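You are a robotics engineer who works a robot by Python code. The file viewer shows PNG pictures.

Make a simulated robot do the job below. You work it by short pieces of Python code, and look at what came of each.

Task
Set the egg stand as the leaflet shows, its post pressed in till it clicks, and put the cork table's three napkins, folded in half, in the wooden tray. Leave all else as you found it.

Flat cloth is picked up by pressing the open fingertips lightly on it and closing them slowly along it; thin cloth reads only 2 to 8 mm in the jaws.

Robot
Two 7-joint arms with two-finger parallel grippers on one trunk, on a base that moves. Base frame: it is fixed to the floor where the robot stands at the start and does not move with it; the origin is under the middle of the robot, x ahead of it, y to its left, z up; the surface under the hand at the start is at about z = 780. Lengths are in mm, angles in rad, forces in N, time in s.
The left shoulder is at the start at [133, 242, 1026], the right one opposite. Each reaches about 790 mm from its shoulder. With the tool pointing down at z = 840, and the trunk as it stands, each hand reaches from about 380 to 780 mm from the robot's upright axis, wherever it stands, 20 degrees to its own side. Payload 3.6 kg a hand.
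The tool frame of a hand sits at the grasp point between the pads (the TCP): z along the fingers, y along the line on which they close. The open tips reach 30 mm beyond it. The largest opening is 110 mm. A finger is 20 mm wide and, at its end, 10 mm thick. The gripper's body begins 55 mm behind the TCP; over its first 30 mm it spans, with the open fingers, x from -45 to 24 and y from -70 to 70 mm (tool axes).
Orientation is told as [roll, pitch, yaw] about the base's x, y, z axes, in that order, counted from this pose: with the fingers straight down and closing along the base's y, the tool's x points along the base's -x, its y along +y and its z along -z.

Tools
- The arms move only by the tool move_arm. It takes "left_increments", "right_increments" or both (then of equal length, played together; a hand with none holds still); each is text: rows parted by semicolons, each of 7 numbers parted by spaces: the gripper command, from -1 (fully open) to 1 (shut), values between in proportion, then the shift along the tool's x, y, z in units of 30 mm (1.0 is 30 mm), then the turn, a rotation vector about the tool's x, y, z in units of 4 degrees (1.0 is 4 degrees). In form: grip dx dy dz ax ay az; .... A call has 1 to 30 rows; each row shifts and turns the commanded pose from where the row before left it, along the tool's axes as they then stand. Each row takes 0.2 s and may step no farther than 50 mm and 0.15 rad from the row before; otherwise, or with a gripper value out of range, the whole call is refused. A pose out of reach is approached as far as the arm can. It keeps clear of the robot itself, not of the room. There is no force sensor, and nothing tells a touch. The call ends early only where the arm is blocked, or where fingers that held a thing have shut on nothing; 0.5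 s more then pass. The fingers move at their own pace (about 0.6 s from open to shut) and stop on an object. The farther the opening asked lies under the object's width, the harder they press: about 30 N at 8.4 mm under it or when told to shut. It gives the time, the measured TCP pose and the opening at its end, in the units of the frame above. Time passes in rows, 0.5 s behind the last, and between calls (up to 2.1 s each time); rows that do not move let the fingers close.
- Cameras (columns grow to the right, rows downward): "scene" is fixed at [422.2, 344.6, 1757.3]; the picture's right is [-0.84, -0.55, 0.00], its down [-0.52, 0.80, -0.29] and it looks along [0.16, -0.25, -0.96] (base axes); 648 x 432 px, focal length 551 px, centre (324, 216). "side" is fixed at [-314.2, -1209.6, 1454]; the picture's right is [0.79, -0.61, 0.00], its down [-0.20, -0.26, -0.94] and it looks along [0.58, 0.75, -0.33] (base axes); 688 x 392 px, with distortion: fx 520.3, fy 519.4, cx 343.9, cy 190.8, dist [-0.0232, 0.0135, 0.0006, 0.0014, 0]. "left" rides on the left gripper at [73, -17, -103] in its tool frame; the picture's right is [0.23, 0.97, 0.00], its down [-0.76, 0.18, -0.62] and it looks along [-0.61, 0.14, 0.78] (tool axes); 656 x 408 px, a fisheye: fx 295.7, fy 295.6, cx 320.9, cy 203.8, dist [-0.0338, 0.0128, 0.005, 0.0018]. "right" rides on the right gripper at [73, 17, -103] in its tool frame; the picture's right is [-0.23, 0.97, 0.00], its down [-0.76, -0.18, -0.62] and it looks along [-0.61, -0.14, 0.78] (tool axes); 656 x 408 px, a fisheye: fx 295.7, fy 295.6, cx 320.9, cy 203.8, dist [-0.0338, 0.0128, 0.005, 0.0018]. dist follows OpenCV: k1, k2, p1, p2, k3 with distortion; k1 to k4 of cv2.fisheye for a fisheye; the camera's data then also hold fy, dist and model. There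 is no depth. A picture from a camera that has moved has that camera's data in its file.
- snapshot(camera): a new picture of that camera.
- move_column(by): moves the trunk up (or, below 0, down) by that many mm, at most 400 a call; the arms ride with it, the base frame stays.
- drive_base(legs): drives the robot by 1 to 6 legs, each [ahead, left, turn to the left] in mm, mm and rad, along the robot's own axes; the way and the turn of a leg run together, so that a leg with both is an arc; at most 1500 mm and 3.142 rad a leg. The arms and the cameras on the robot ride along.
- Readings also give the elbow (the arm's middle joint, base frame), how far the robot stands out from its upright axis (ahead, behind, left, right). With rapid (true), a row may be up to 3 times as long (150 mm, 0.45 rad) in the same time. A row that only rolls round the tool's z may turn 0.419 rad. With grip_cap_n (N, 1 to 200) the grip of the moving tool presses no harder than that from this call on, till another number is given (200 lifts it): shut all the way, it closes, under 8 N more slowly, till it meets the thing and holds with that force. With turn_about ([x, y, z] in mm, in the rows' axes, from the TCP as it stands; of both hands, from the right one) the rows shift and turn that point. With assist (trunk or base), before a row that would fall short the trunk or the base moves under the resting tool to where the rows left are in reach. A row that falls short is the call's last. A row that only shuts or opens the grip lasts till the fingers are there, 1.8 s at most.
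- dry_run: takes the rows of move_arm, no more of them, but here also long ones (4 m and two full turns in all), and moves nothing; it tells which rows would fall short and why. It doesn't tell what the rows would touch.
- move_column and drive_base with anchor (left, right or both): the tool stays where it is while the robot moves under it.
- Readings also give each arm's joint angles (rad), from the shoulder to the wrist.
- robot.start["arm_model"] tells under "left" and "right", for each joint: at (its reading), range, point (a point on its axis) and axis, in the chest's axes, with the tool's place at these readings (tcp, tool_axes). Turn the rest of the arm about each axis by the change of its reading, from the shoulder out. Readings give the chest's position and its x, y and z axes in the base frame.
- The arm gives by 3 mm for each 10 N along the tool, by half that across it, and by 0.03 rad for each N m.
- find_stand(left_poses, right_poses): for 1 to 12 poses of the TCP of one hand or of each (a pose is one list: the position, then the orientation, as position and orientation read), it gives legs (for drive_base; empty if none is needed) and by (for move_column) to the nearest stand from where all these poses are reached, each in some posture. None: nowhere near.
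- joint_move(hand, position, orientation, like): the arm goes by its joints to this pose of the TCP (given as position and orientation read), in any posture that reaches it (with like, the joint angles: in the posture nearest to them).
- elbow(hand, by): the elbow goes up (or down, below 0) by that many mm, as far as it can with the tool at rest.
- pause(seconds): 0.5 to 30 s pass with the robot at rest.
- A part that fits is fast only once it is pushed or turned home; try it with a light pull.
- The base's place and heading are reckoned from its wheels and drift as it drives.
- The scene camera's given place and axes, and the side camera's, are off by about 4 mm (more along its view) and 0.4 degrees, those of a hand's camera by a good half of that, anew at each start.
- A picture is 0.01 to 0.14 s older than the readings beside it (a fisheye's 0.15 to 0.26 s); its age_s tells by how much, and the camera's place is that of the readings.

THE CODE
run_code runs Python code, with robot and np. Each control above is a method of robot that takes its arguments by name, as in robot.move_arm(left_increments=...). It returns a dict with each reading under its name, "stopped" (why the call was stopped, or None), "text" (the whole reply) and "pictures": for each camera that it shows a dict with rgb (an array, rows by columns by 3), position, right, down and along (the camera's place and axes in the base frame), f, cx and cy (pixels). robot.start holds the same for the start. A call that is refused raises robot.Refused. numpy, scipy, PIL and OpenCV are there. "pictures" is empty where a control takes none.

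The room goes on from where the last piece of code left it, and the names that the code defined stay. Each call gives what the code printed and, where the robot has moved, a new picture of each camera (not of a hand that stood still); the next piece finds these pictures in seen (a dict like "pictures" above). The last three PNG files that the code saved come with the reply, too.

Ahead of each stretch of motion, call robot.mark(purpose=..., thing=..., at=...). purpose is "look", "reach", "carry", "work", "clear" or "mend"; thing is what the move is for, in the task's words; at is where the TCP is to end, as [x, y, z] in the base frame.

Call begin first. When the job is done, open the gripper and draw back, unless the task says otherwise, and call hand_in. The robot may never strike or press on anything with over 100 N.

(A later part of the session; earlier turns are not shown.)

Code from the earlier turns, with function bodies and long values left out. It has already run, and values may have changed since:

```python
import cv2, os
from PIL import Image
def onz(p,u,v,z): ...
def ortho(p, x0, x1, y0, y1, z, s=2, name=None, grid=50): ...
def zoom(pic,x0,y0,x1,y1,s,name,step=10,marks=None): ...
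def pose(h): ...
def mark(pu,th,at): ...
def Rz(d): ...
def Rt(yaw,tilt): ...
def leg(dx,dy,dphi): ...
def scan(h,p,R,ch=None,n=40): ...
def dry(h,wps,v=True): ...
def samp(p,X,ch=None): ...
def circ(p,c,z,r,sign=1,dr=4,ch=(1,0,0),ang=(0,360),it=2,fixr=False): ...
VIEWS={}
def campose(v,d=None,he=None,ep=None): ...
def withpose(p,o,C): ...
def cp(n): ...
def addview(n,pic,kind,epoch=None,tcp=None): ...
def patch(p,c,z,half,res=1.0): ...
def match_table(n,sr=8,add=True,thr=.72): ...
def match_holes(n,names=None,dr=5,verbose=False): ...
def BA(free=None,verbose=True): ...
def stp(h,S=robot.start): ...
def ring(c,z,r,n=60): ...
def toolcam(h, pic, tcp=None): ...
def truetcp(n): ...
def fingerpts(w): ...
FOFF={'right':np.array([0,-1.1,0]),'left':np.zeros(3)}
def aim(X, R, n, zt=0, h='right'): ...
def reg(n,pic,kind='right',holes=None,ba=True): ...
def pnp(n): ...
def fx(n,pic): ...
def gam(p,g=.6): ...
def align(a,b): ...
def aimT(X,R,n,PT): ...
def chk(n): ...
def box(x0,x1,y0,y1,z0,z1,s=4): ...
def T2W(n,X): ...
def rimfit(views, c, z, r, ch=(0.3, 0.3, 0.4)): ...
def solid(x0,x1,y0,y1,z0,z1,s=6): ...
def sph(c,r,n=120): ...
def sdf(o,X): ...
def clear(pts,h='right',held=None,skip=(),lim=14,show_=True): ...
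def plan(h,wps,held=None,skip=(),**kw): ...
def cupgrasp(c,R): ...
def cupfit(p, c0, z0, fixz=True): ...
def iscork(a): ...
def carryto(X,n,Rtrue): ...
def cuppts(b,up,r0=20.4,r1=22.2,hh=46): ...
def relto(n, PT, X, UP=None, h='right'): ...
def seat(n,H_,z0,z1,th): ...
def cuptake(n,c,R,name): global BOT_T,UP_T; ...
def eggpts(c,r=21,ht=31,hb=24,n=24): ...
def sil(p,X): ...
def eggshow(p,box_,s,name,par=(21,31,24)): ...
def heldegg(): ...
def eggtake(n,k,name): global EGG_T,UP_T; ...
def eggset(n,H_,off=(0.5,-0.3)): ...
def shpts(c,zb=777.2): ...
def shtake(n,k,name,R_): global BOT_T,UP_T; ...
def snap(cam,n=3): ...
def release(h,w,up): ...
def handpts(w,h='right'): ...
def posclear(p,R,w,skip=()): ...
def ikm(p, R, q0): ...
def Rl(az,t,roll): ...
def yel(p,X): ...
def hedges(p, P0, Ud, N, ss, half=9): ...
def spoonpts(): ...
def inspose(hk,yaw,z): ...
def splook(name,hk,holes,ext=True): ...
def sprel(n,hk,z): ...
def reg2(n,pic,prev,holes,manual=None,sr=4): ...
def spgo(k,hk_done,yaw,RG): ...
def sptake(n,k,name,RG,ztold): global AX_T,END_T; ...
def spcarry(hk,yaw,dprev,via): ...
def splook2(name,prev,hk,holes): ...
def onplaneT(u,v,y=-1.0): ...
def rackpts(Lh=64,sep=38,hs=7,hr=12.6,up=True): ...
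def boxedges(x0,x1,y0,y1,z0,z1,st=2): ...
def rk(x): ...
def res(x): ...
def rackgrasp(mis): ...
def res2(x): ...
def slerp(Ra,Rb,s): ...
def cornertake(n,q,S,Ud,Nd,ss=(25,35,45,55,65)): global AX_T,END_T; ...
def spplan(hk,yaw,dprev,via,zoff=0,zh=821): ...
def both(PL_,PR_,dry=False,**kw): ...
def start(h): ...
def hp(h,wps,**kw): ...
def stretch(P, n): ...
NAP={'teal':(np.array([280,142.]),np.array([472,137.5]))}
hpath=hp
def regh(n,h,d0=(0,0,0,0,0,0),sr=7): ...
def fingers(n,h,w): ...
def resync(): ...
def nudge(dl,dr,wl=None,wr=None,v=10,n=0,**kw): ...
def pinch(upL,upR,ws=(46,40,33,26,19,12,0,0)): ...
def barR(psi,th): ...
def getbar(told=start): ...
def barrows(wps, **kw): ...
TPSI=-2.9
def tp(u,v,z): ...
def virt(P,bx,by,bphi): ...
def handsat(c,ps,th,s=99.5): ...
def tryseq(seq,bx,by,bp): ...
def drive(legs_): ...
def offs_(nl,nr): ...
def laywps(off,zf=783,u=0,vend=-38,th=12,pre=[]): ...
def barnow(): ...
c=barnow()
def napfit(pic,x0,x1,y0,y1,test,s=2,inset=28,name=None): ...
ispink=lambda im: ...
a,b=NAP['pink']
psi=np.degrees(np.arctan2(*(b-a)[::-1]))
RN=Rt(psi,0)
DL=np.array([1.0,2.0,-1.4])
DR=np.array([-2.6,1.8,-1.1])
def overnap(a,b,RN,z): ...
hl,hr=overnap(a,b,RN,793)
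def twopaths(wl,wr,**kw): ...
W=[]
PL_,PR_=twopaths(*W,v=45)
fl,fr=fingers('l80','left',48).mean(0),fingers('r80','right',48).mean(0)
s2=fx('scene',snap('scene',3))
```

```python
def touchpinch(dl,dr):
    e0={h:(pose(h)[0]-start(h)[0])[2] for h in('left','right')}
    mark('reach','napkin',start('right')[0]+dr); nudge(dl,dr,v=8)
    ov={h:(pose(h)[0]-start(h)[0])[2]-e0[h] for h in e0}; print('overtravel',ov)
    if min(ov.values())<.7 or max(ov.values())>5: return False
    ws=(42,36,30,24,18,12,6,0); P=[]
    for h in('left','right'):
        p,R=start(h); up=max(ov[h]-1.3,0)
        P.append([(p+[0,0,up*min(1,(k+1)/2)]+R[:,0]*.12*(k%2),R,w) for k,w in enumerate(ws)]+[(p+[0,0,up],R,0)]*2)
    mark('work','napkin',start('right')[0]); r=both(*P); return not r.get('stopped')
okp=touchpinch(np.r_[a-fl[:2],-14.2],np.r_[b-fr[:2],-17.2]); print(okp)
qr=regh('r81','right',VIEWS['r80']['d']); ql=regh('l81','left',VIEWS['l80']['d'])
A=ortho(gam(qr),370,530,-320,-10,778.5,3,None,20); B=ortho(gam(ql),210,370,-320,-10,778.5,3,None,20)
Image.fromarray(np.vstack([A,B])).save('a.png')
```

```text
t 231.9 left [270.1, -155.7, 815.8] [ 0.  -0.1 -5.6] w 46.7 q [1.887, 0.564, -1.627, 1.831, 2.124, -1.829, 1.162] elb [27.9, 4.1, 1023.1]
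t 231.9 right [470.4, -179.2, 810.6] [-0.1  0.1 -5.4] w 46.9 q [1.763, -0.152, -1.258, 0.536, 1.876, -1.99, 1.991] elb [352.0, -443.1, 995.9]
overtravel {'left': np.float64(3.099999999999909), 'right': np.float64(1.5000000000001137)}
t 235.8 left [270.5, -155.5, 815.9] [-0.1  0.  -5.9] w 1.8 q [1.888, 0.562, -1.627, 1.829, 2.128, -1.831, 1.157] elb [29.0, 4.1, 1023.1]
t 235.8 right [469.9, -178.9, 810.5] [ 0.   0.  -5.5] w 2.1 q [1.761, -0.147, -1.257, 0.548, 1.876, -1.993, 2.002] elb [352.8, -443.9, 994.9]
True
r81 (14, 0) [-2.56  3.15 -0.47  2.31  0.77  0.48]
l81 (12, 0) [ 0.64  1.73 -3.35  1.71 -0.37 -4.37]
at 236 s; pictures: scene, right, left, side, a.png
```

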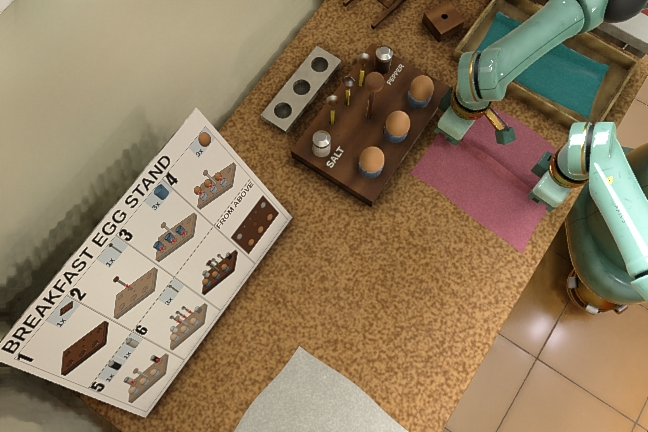

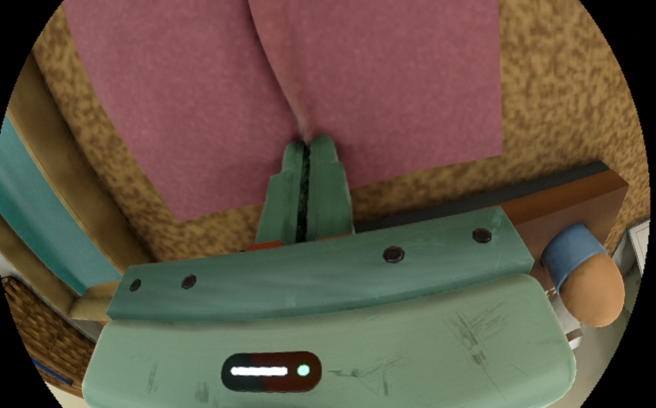

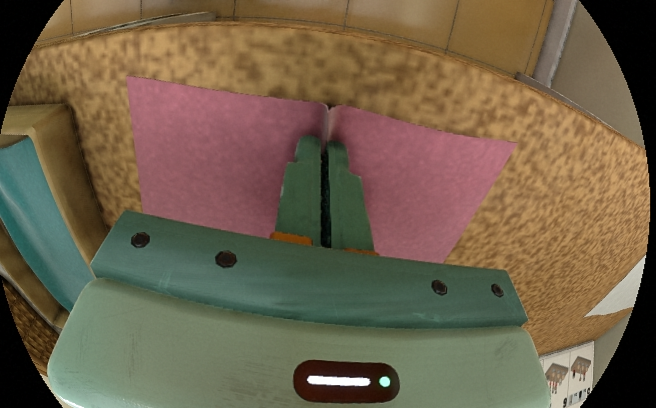

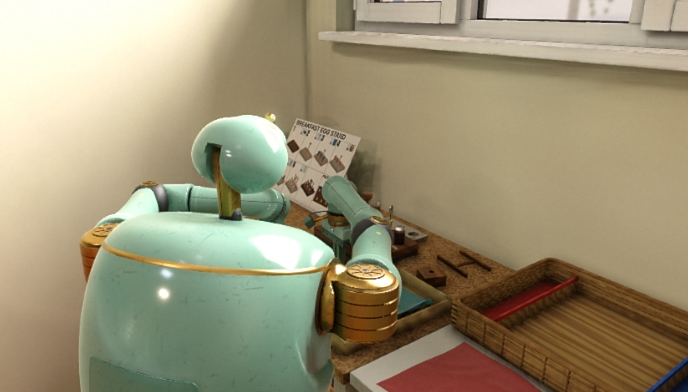

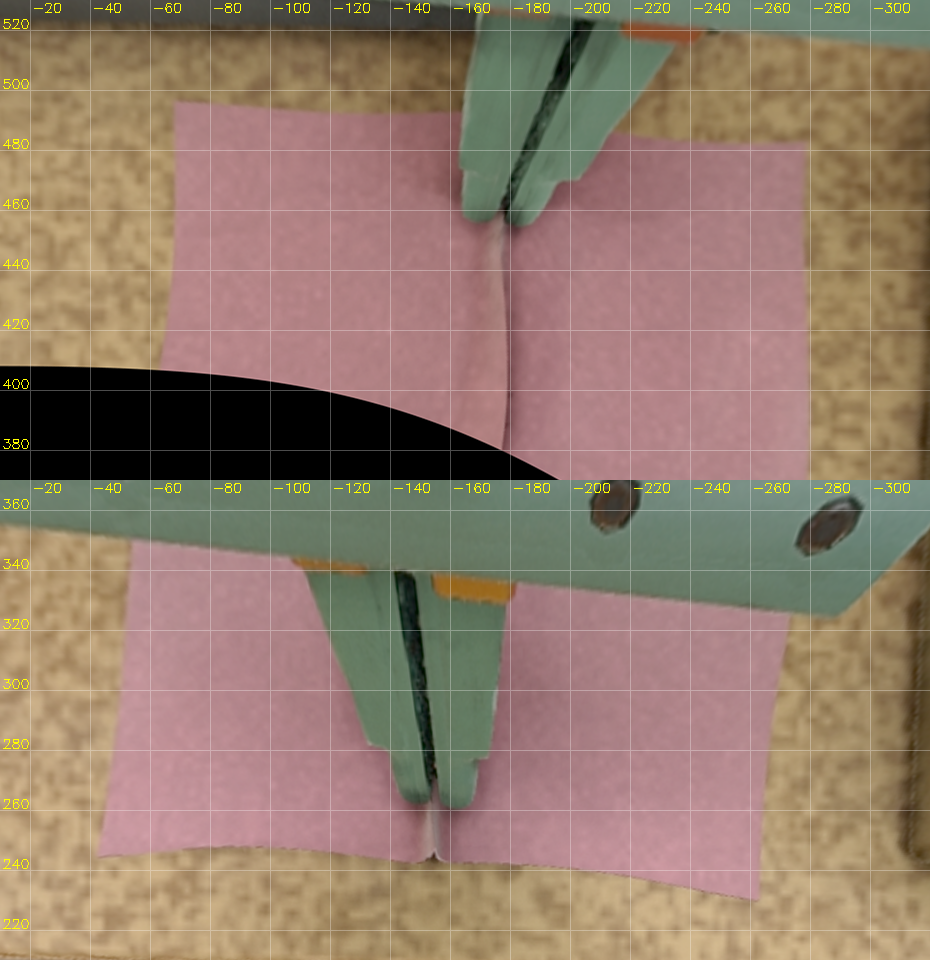

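```python
c=barnow(); tl,tr=getbar(); ps=np.degrees(np.arctan2(*(tr-tl)[1::-1]))
PL_,PR_=barrows([dict(p=c+[0,0,25],v=14),dict(p=c+[0,-4,105],v=24),dict(p=c+[10,-60,139],R=barR(-4,0),v=26),dict(n=1)])
if both(PL_,PR_,dry=True):
    mark('carry','napkin',PR_[-1][0]); r=both(PL_,PR_)
    qr=regh('r82','right',VIEWS['r80']['d']); ql=regh('l82','left',VIEWS['l80']['d'])
    s2=fx('scene',snap('scene',3)); zoom(gam(s2),400,0,648,260,4,'a.png',20)
    OFF=offs_('l82','r82'); print(OFF)
```

```text
10 every row is in reach
t 238.2 left [279.8, -220.6, 953.7] [ 0.   0.1 -2.9] w 1.8 q [2.253, 0.394, -1.625, 1.772, 2.541, -1.937, 1.367] elb [56.9, -37.1, 1130.0]
t 238.2 right [480.7, -234.6, 948.3] [ 0.2  0.  -3. ] w 2.1 q [1.943, 0.087, -1.194, 0.913, 2.304, -2.433, 2.37] elb [401.0, -500.1, 1052.0]
r82 (88, 0) [-2.1   2.98 -0.56 -0.47 -0.86  2.11]
l82 (41, 0) [ 1.08  2.53 -2.58  2.77 -1.53 -4.37]
[ 1.92 -0.96  1.68]
at 239 s; pictures: scene, right, left, side, a.png
```

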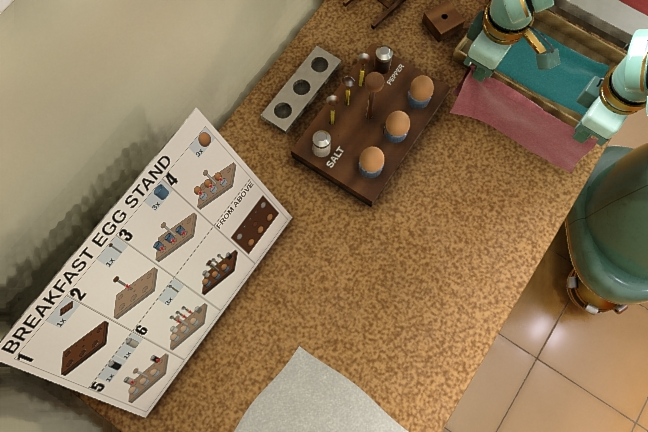

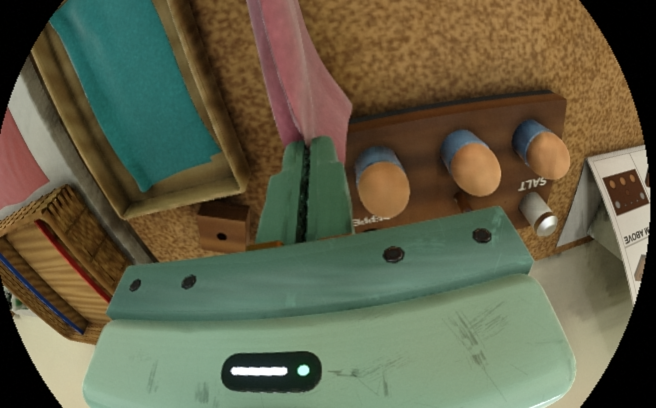

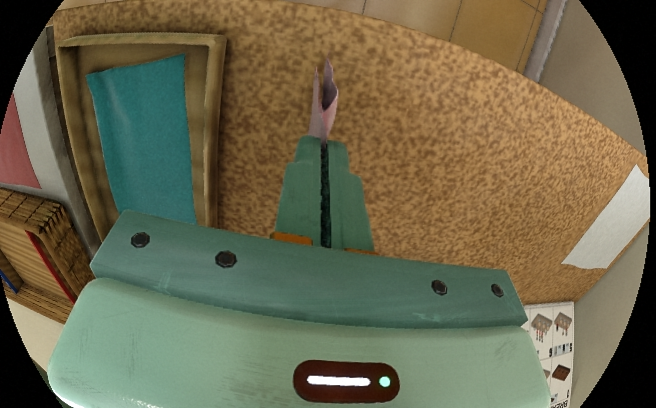

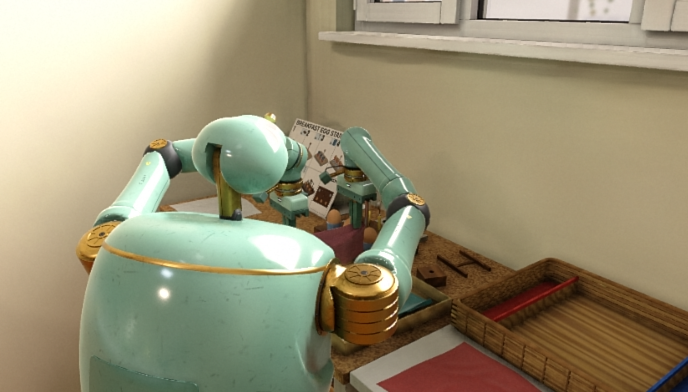

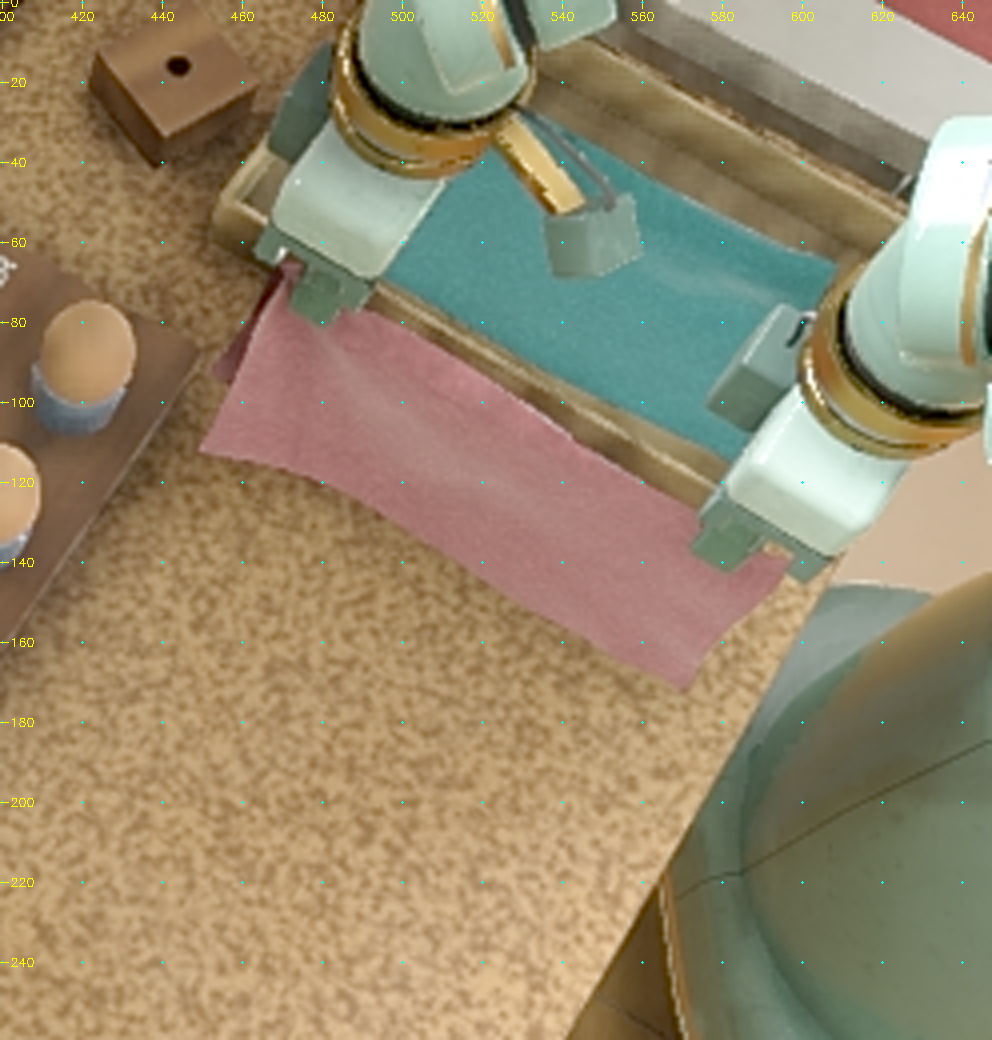

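```python
def laywps(off,zend,u=0,vend=-38,th=12,dz=0):
    W=[(125,903+dz,0,34),(92,892+dz,.25,30),(40,872+dz,.6,24),(0,847+dz,.85,20),(vend+12,zend+22,1,16),(vend,zend,1,10)]
    return [dict(p=tp(u,v,z)+off,R=barR(TPSI,t*th),v=s) for v,z,t,s in W]
for th in (12,10,8,6):
    PL_,PR_=barrows(laywps(OFF,801,u=3,vend=-44,th=th,dz=7)+[dict(n=1)],v=35)
    ok=both(PL_+[(PL_[-1][0]+[0,-2,6],PL_[-1][1],44)],PR_+[(PR_[-1][0]+[0,-2,6],PR_[-1][1],44)],dry=True)
    if ok: break
print(th,ok)
if ok:
    mark('carry','napkin',PR_[-1][0]); r=both(PL_,PR_)
    s2=fx('scene',snap('scene',3)); zoom(gam(s2),440,0,648,160,6,'a.png',20)
```

```text
17 every row is in reach
12 True
t 242.5 left [295.0, -463.0, 837.3] [12.   0.  -1.5] w 1.8 q [2.19, -0.41, -1.789, 1.494, 2.354, -1.761, 1.775] elb [177.1, -248.9, 1100.9]
t 242.5 right [495.4, -471.7, 832.3] [11.8 -0.5 -1.6] w 2.1 q [1.323, 0.965, -0.864, 1.943, 2.061, -2.063, 2.14] elb [420.9, -779.0, 936.8]
at 243 s; pictures: scene, right, left, side, a.png
```

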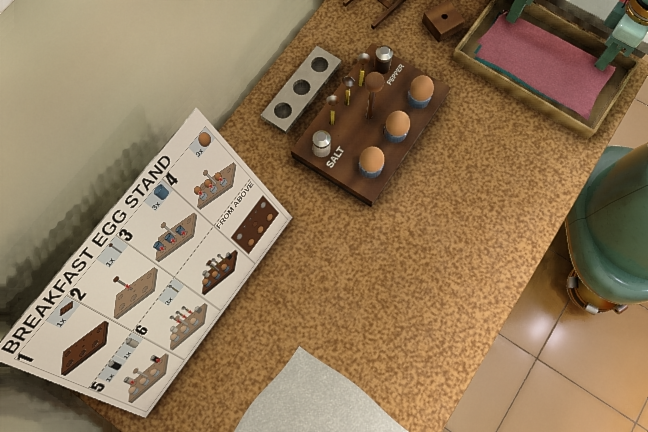

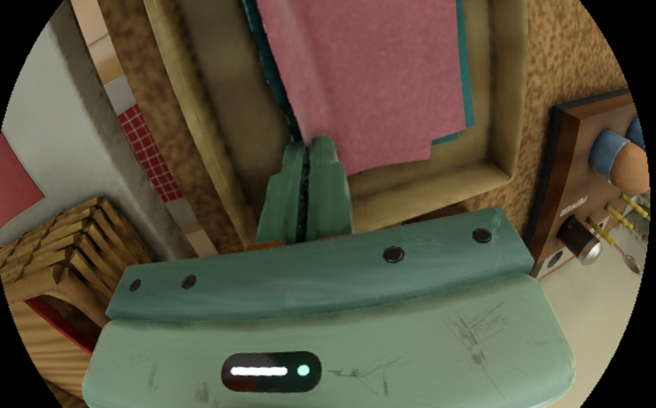

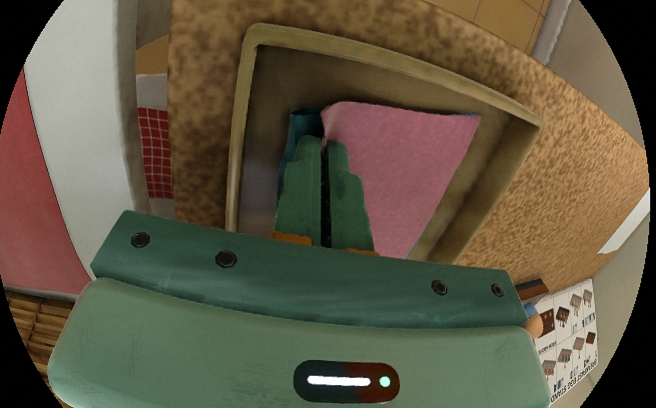

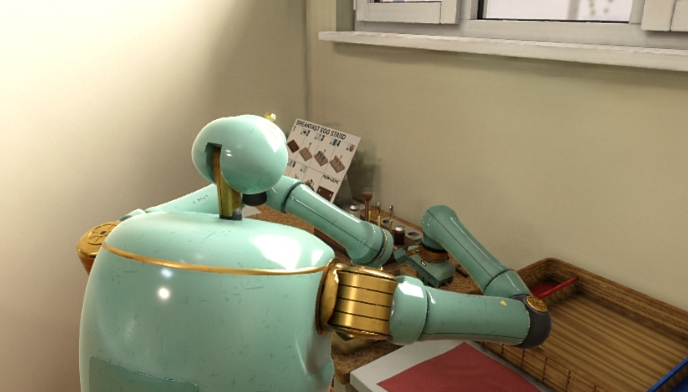

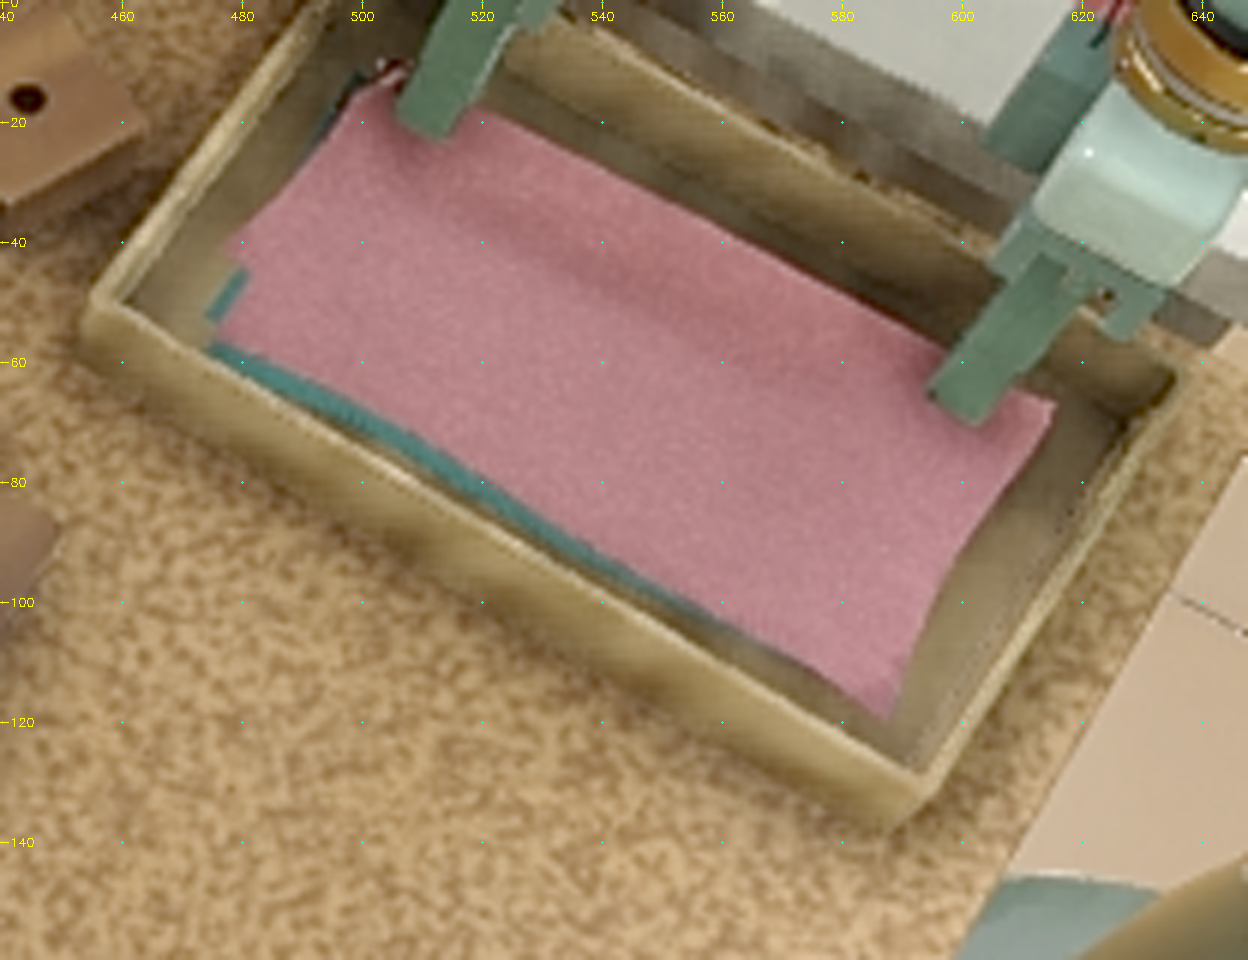

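```python
qr=regh('r83','right',VIEWS['r82']['d']); ql=snap('left',3); addview('l83',ql,'left'); VIEWS['l83']['d']=VIEWS['l82']['d'].copy(); ql=cp('l83')
VIEWS['r83']['d']=VIEWS['r82']['d'].copy(); qr=cp('r83')
A=ortho(gam(qr),400,560,-520,-310,788,4,None,20); B=ortho(gam(ql),225,385,-520,-310,788,4,None,20)
Image.fromarray(np.vstack([A,B])).save('a.png')
ortho(gam(s2),225,560,-520,-310,788,4,'b.png',20)
sd=fx('side',snap('side',3))
print(fingers('r83','right',2).mean(0),fingers('l83','left',2).mean(0))
zoom(gam(ql),270,80,500,220,6,'c.png',20)
```

```text
r83 (11, 0) [-4.88  1.94 -4.69 18.56  1.73 -9.01]
[ 491.56 -463.    799.6 ] [ 295.75 -456.38  802.46]
at 243 s; pictures: a.png, b.png, c.png
```

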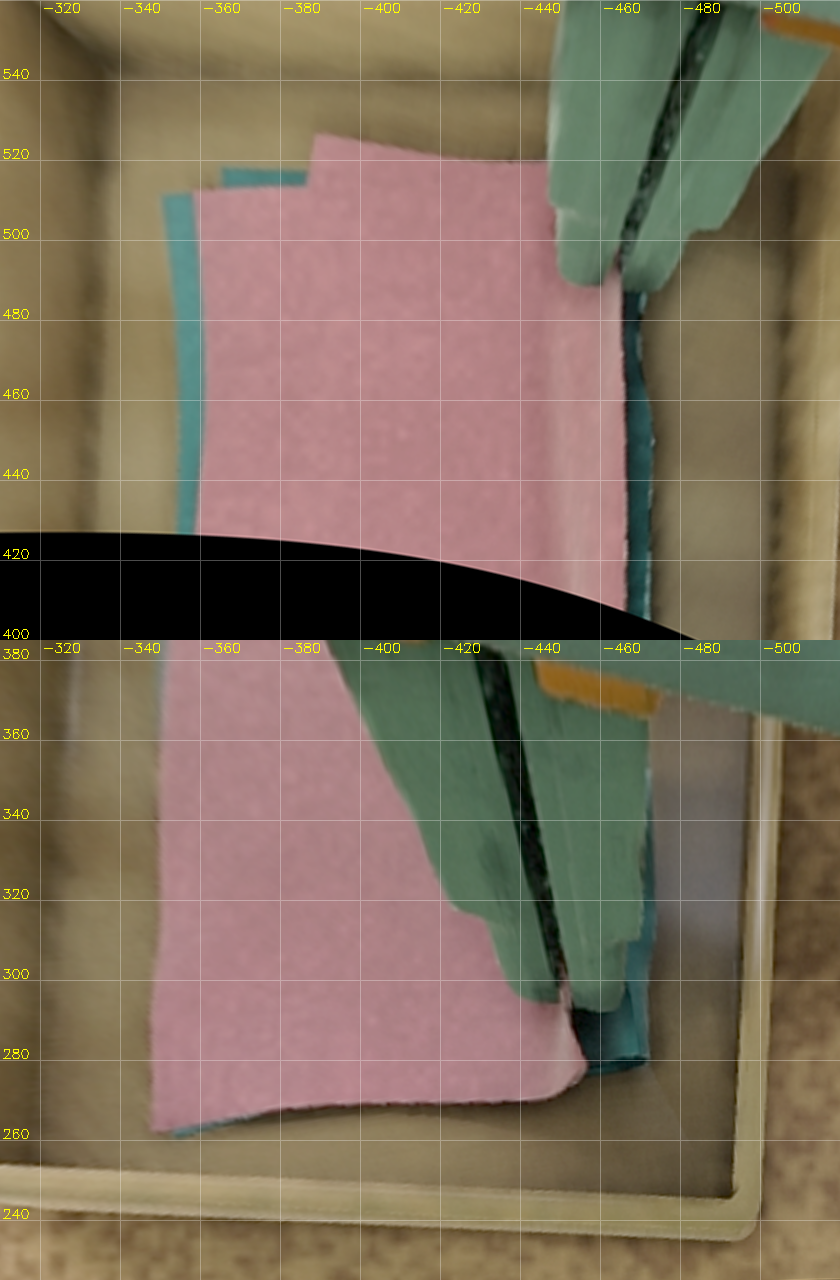

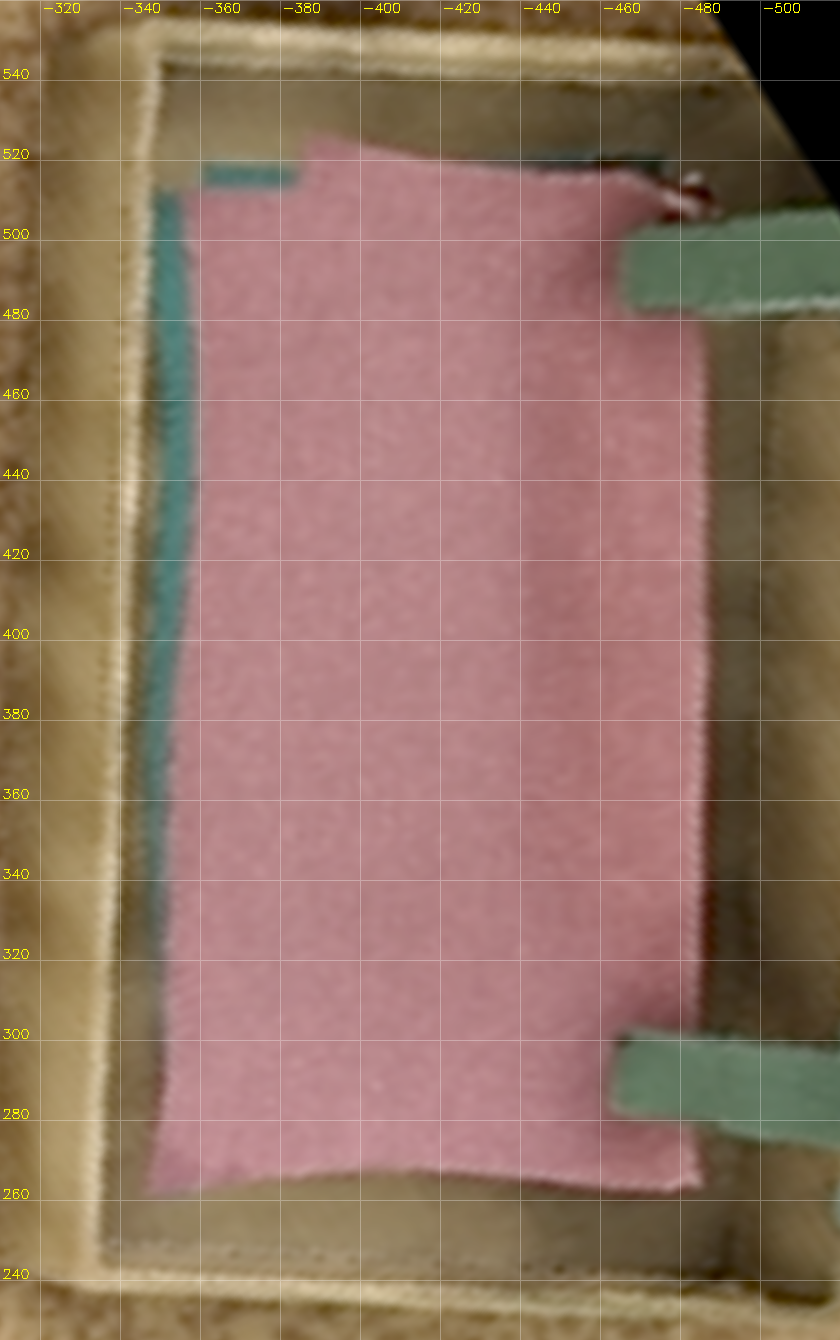

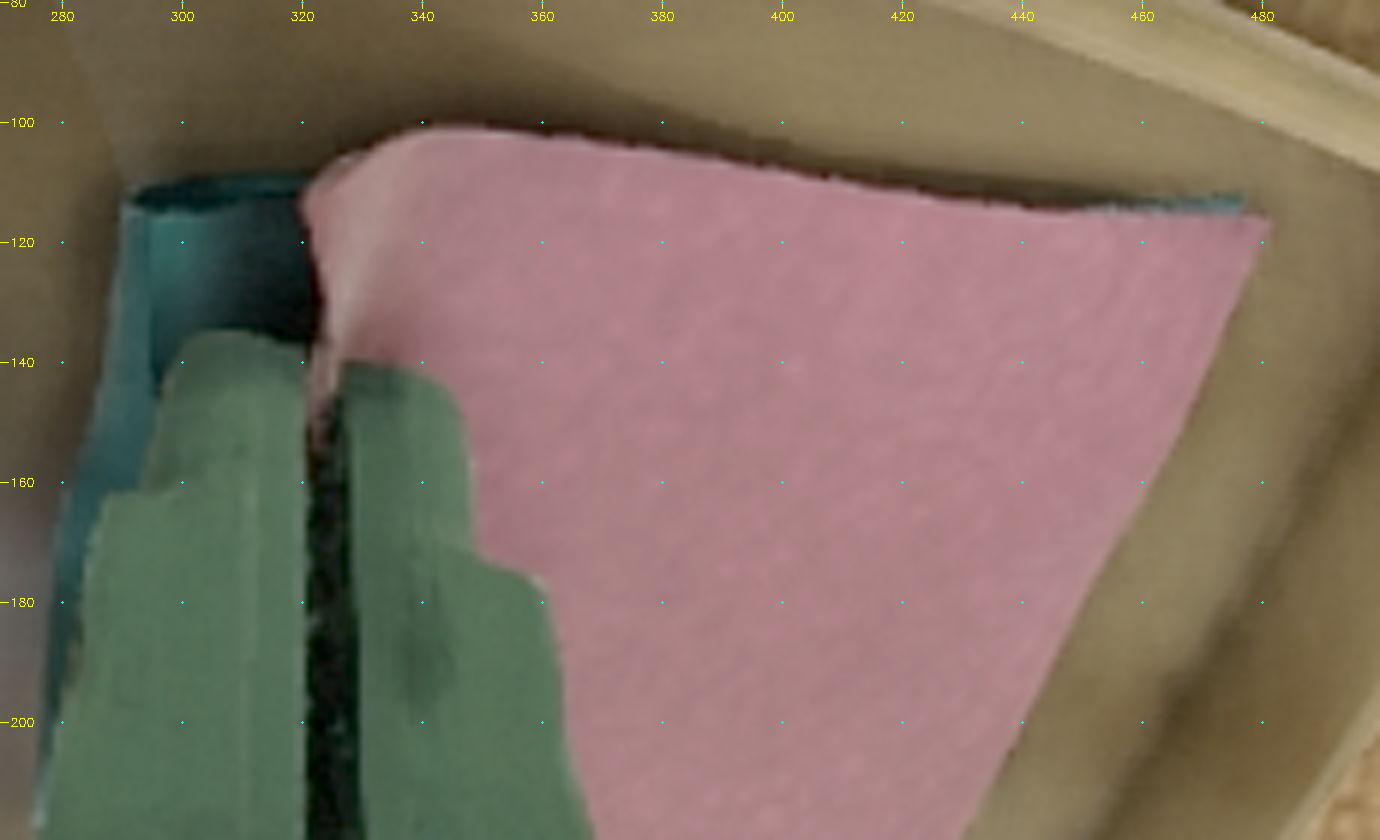

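```python
q82=cp('r82'); l82=cp('l82')
for z in(795,805,815,825,835): print(z,onz(s2,449.5,112.3,z),onz(s2,452.5,94,z),onz(s2,570.5,171.8,z))
print(fingers('r82','right',2).mean(0),fingers('l82','left',2).mean(0))
zoom(gam(q82),220,0,400,200,6,'a.png',10); zoom(gam(l82),280,30,380,160,8,'b.png',10)
sd=fx('side',snap('side',3))
```

```text
795 [ 493.37 -211.94  795.  ] [ 507.81 -250.06  795.  ] [ 243.07 -226.12  795.  ]
805 [ 492.61 -206.13  805.  ] [ 506.9  -243.86  805.  ] [ 244.92 -220.16  805.  ]
815 [ 491.85 -200.32  815.  ] [ 505.99 -237.65  815.  ] [ 246.77 -214.21  815.  ]
825 [ 491.09 -194.51  825.  ] [ 505.08 -231.45  825.  ] [ 248.61 -208.25  825.  ]
835 [ 490.33 -188.7   835.  ] [ 504.17 -225.24  835.  ] [ 250.46 -202.3   835.  ]
[ 476.39 -232.43  915.14] [ 280.21 -220.74  918.71]
at 243 s; pictures: a.png, b.png
```

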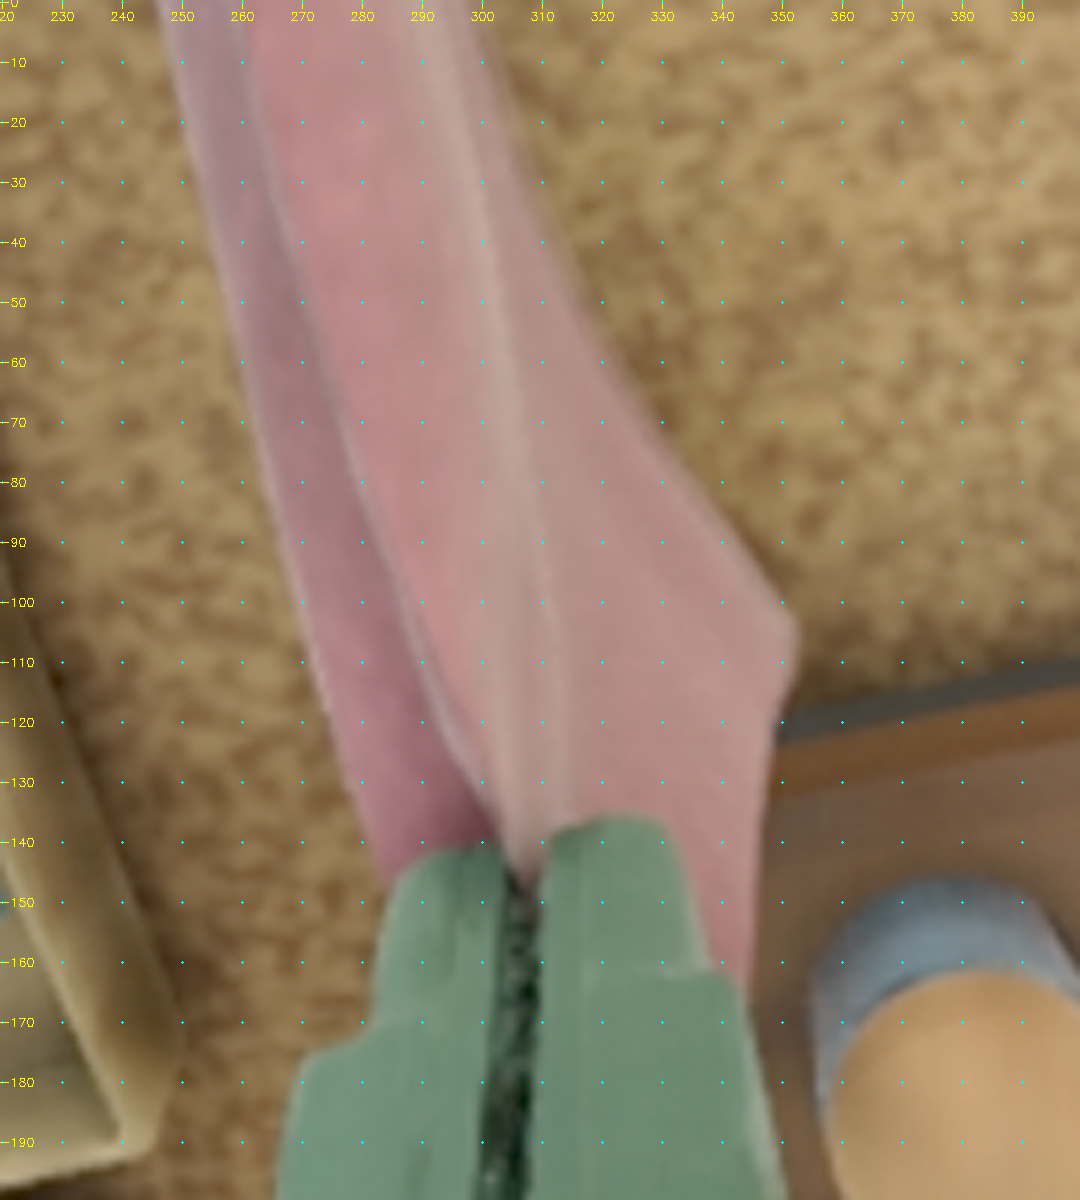

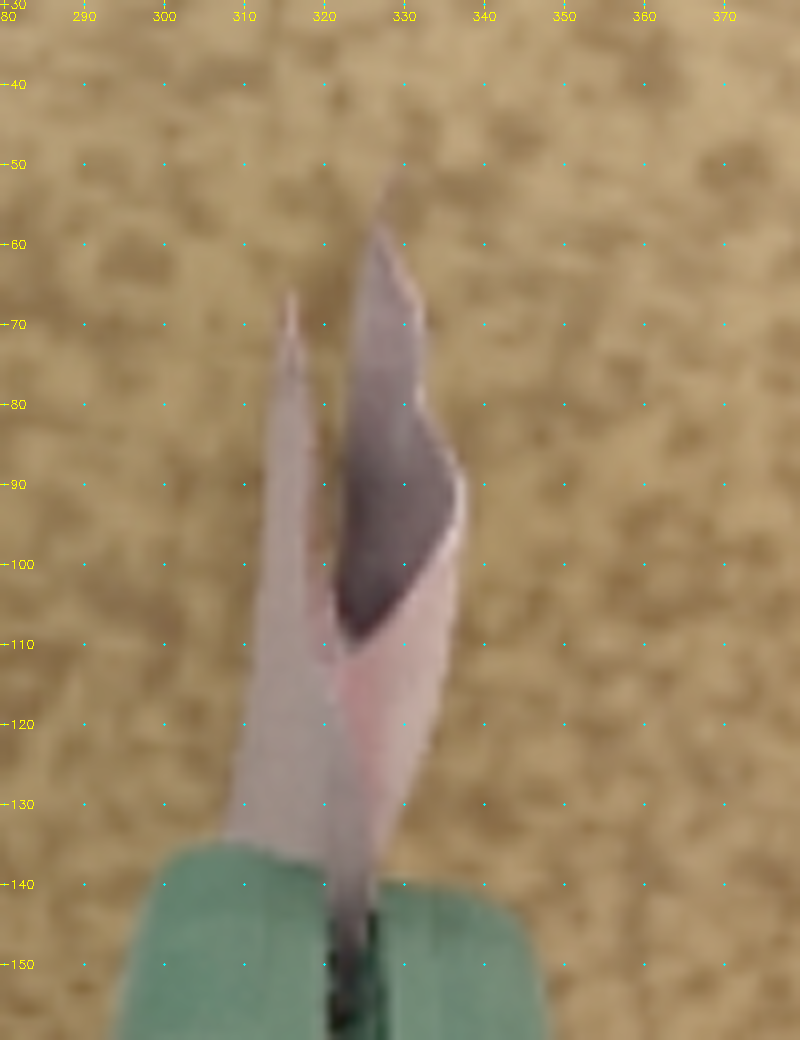

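```python
c=barnow(); tl,tr=getbar(); ps=np.degrees(np.arctan2(*(tr-tl)[1::-1])); print(c,ps)
PL_,PR_=barrows([dict(p=c+Rz(TPSI)@[0,-17,-1.5],R=barR(ps,5),v=6),dict(n=1)])
if both(PL_,PR_,dry=True):
    mark('work','napkin',PR_[-1][0]); r=both(PL_,PR_)
    def quick(n,h,prev): addview(n,snap(h,3),h); VIEWS[n]['d']=VIEWS[prev]['d'].copy(); return cp(n)
    qr=quick('r84','right','r82'); ql=quick('l84','left','l82'); s2=fx('scene',snap('scene',3))
    A=ortho(gam(qr),400,560,-520,-310,788,4,None,20); B=ortho(gam(ql),225,385,-520,-310,788,4,None,20)
    Image.fromarray(np.vstack([A,B])).save('a.png'); ortho(gam(s2),225,560,-520,-310,788,4,'b.png',20)
    print(fingers('r84','right',2).mean(0),fingers('l84','left',2).mean(0))
```

```text
[ 395.69 -459.56  802.68] -2.621505485969927
6 every row is in reach
t 244.0 left [294.0, -475.7, 836.0] [ 5.2  0.  -1.6] w 1.8 q [2.138, -0.37, -1.749, 1.52, 2.299, -1.688, 1.745] elb [178.8, -235.0, 1089.9]
t 244.0 right [495.1, -485.4, 830.9] [ 5.1  0.  -1.7] w 2.1 q [1.407, 0.965, -0.965, 1.92, 2.152, -2.183, 2.225] elb [426.0, -774.1, 949.1]
[ 490.88 -480.48  797.78] [ 294.63 -472.91  800.9 ]
at 244 s; pictures: scene, right, left, side, a.png, b.png
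```

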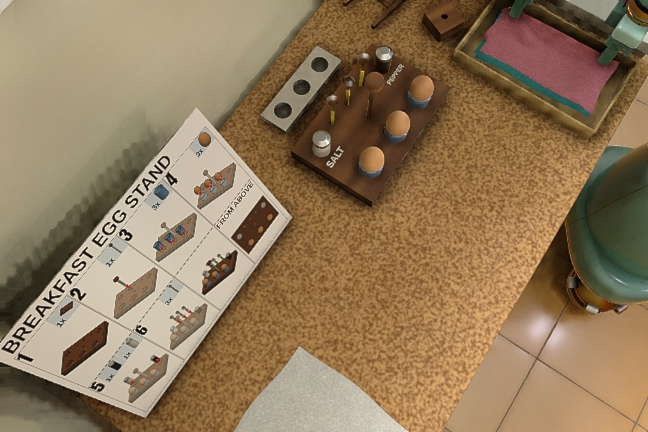

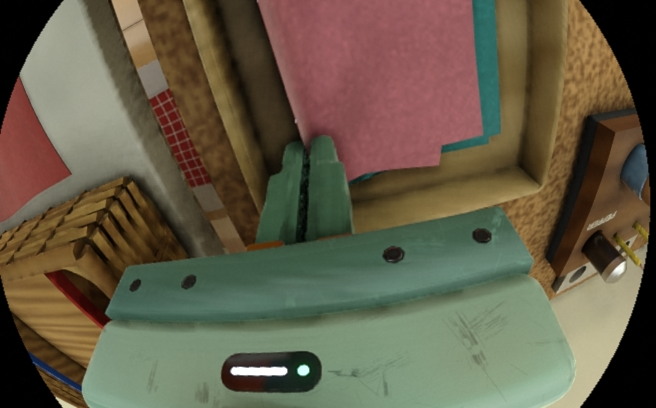

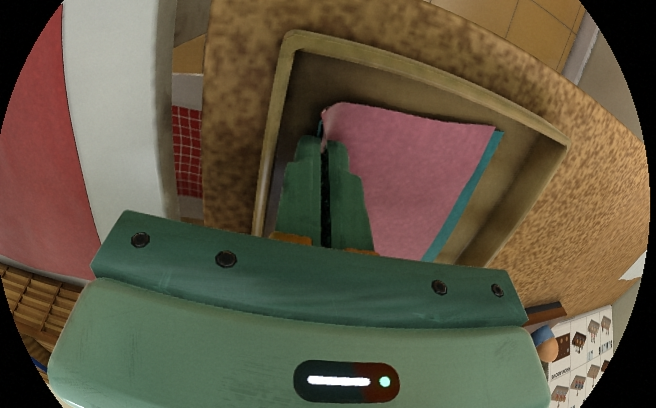

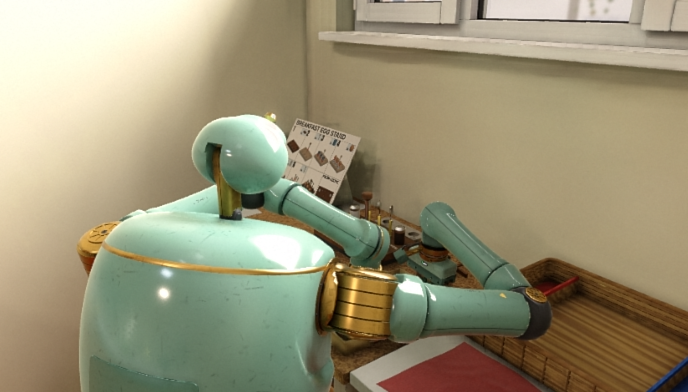

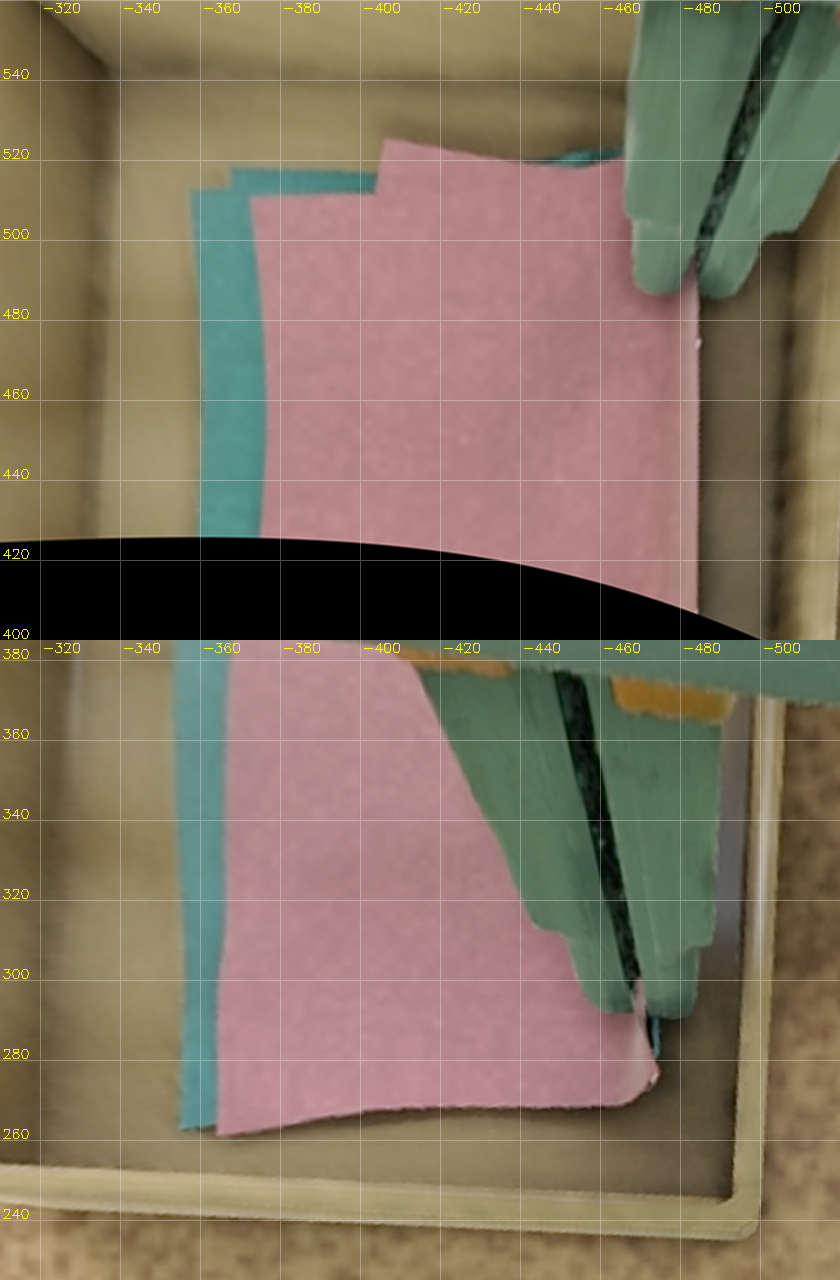

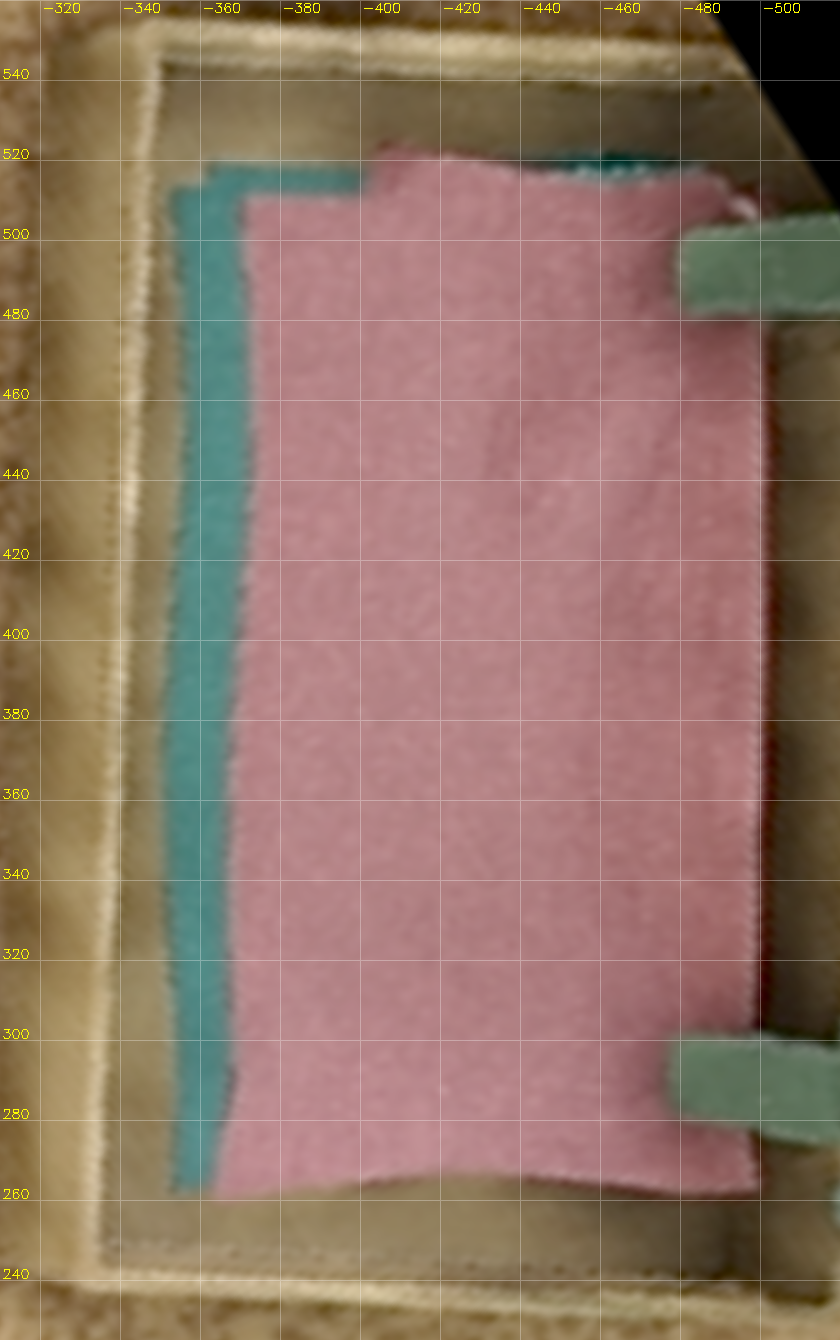

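```python
q=snap('right',8); im=q['rgb'].astype(float)
def stretchc(pic,lo,hi): d=dict(pic); d['rgb']=np.clip((pic['rgb'].astype(float)-lo)/(hi-lo)*255,0,255).astype(np.uint8); return d
zoom(stretchc(q,20,170),330,90,520,200,7,'a.png',0)
g=cv2.GaussianBlur(im[...,0],(0,0),1.2); d=dict(q); d['rgb']=np.repeat(np.clip((g-np.median(g[40:120,360:450]))*7+128,0,255).astype(np.uint8)[...,None],3,2)
zoom(d,250,0,520,200,5,'b.png',0)
s3=snap('scene',8); zoom(stretchc(s3,30,220),465,0,535,70,16,'c.png',0)
```

```text
at 244 s; pictures: a.png, b.png, c.png
```

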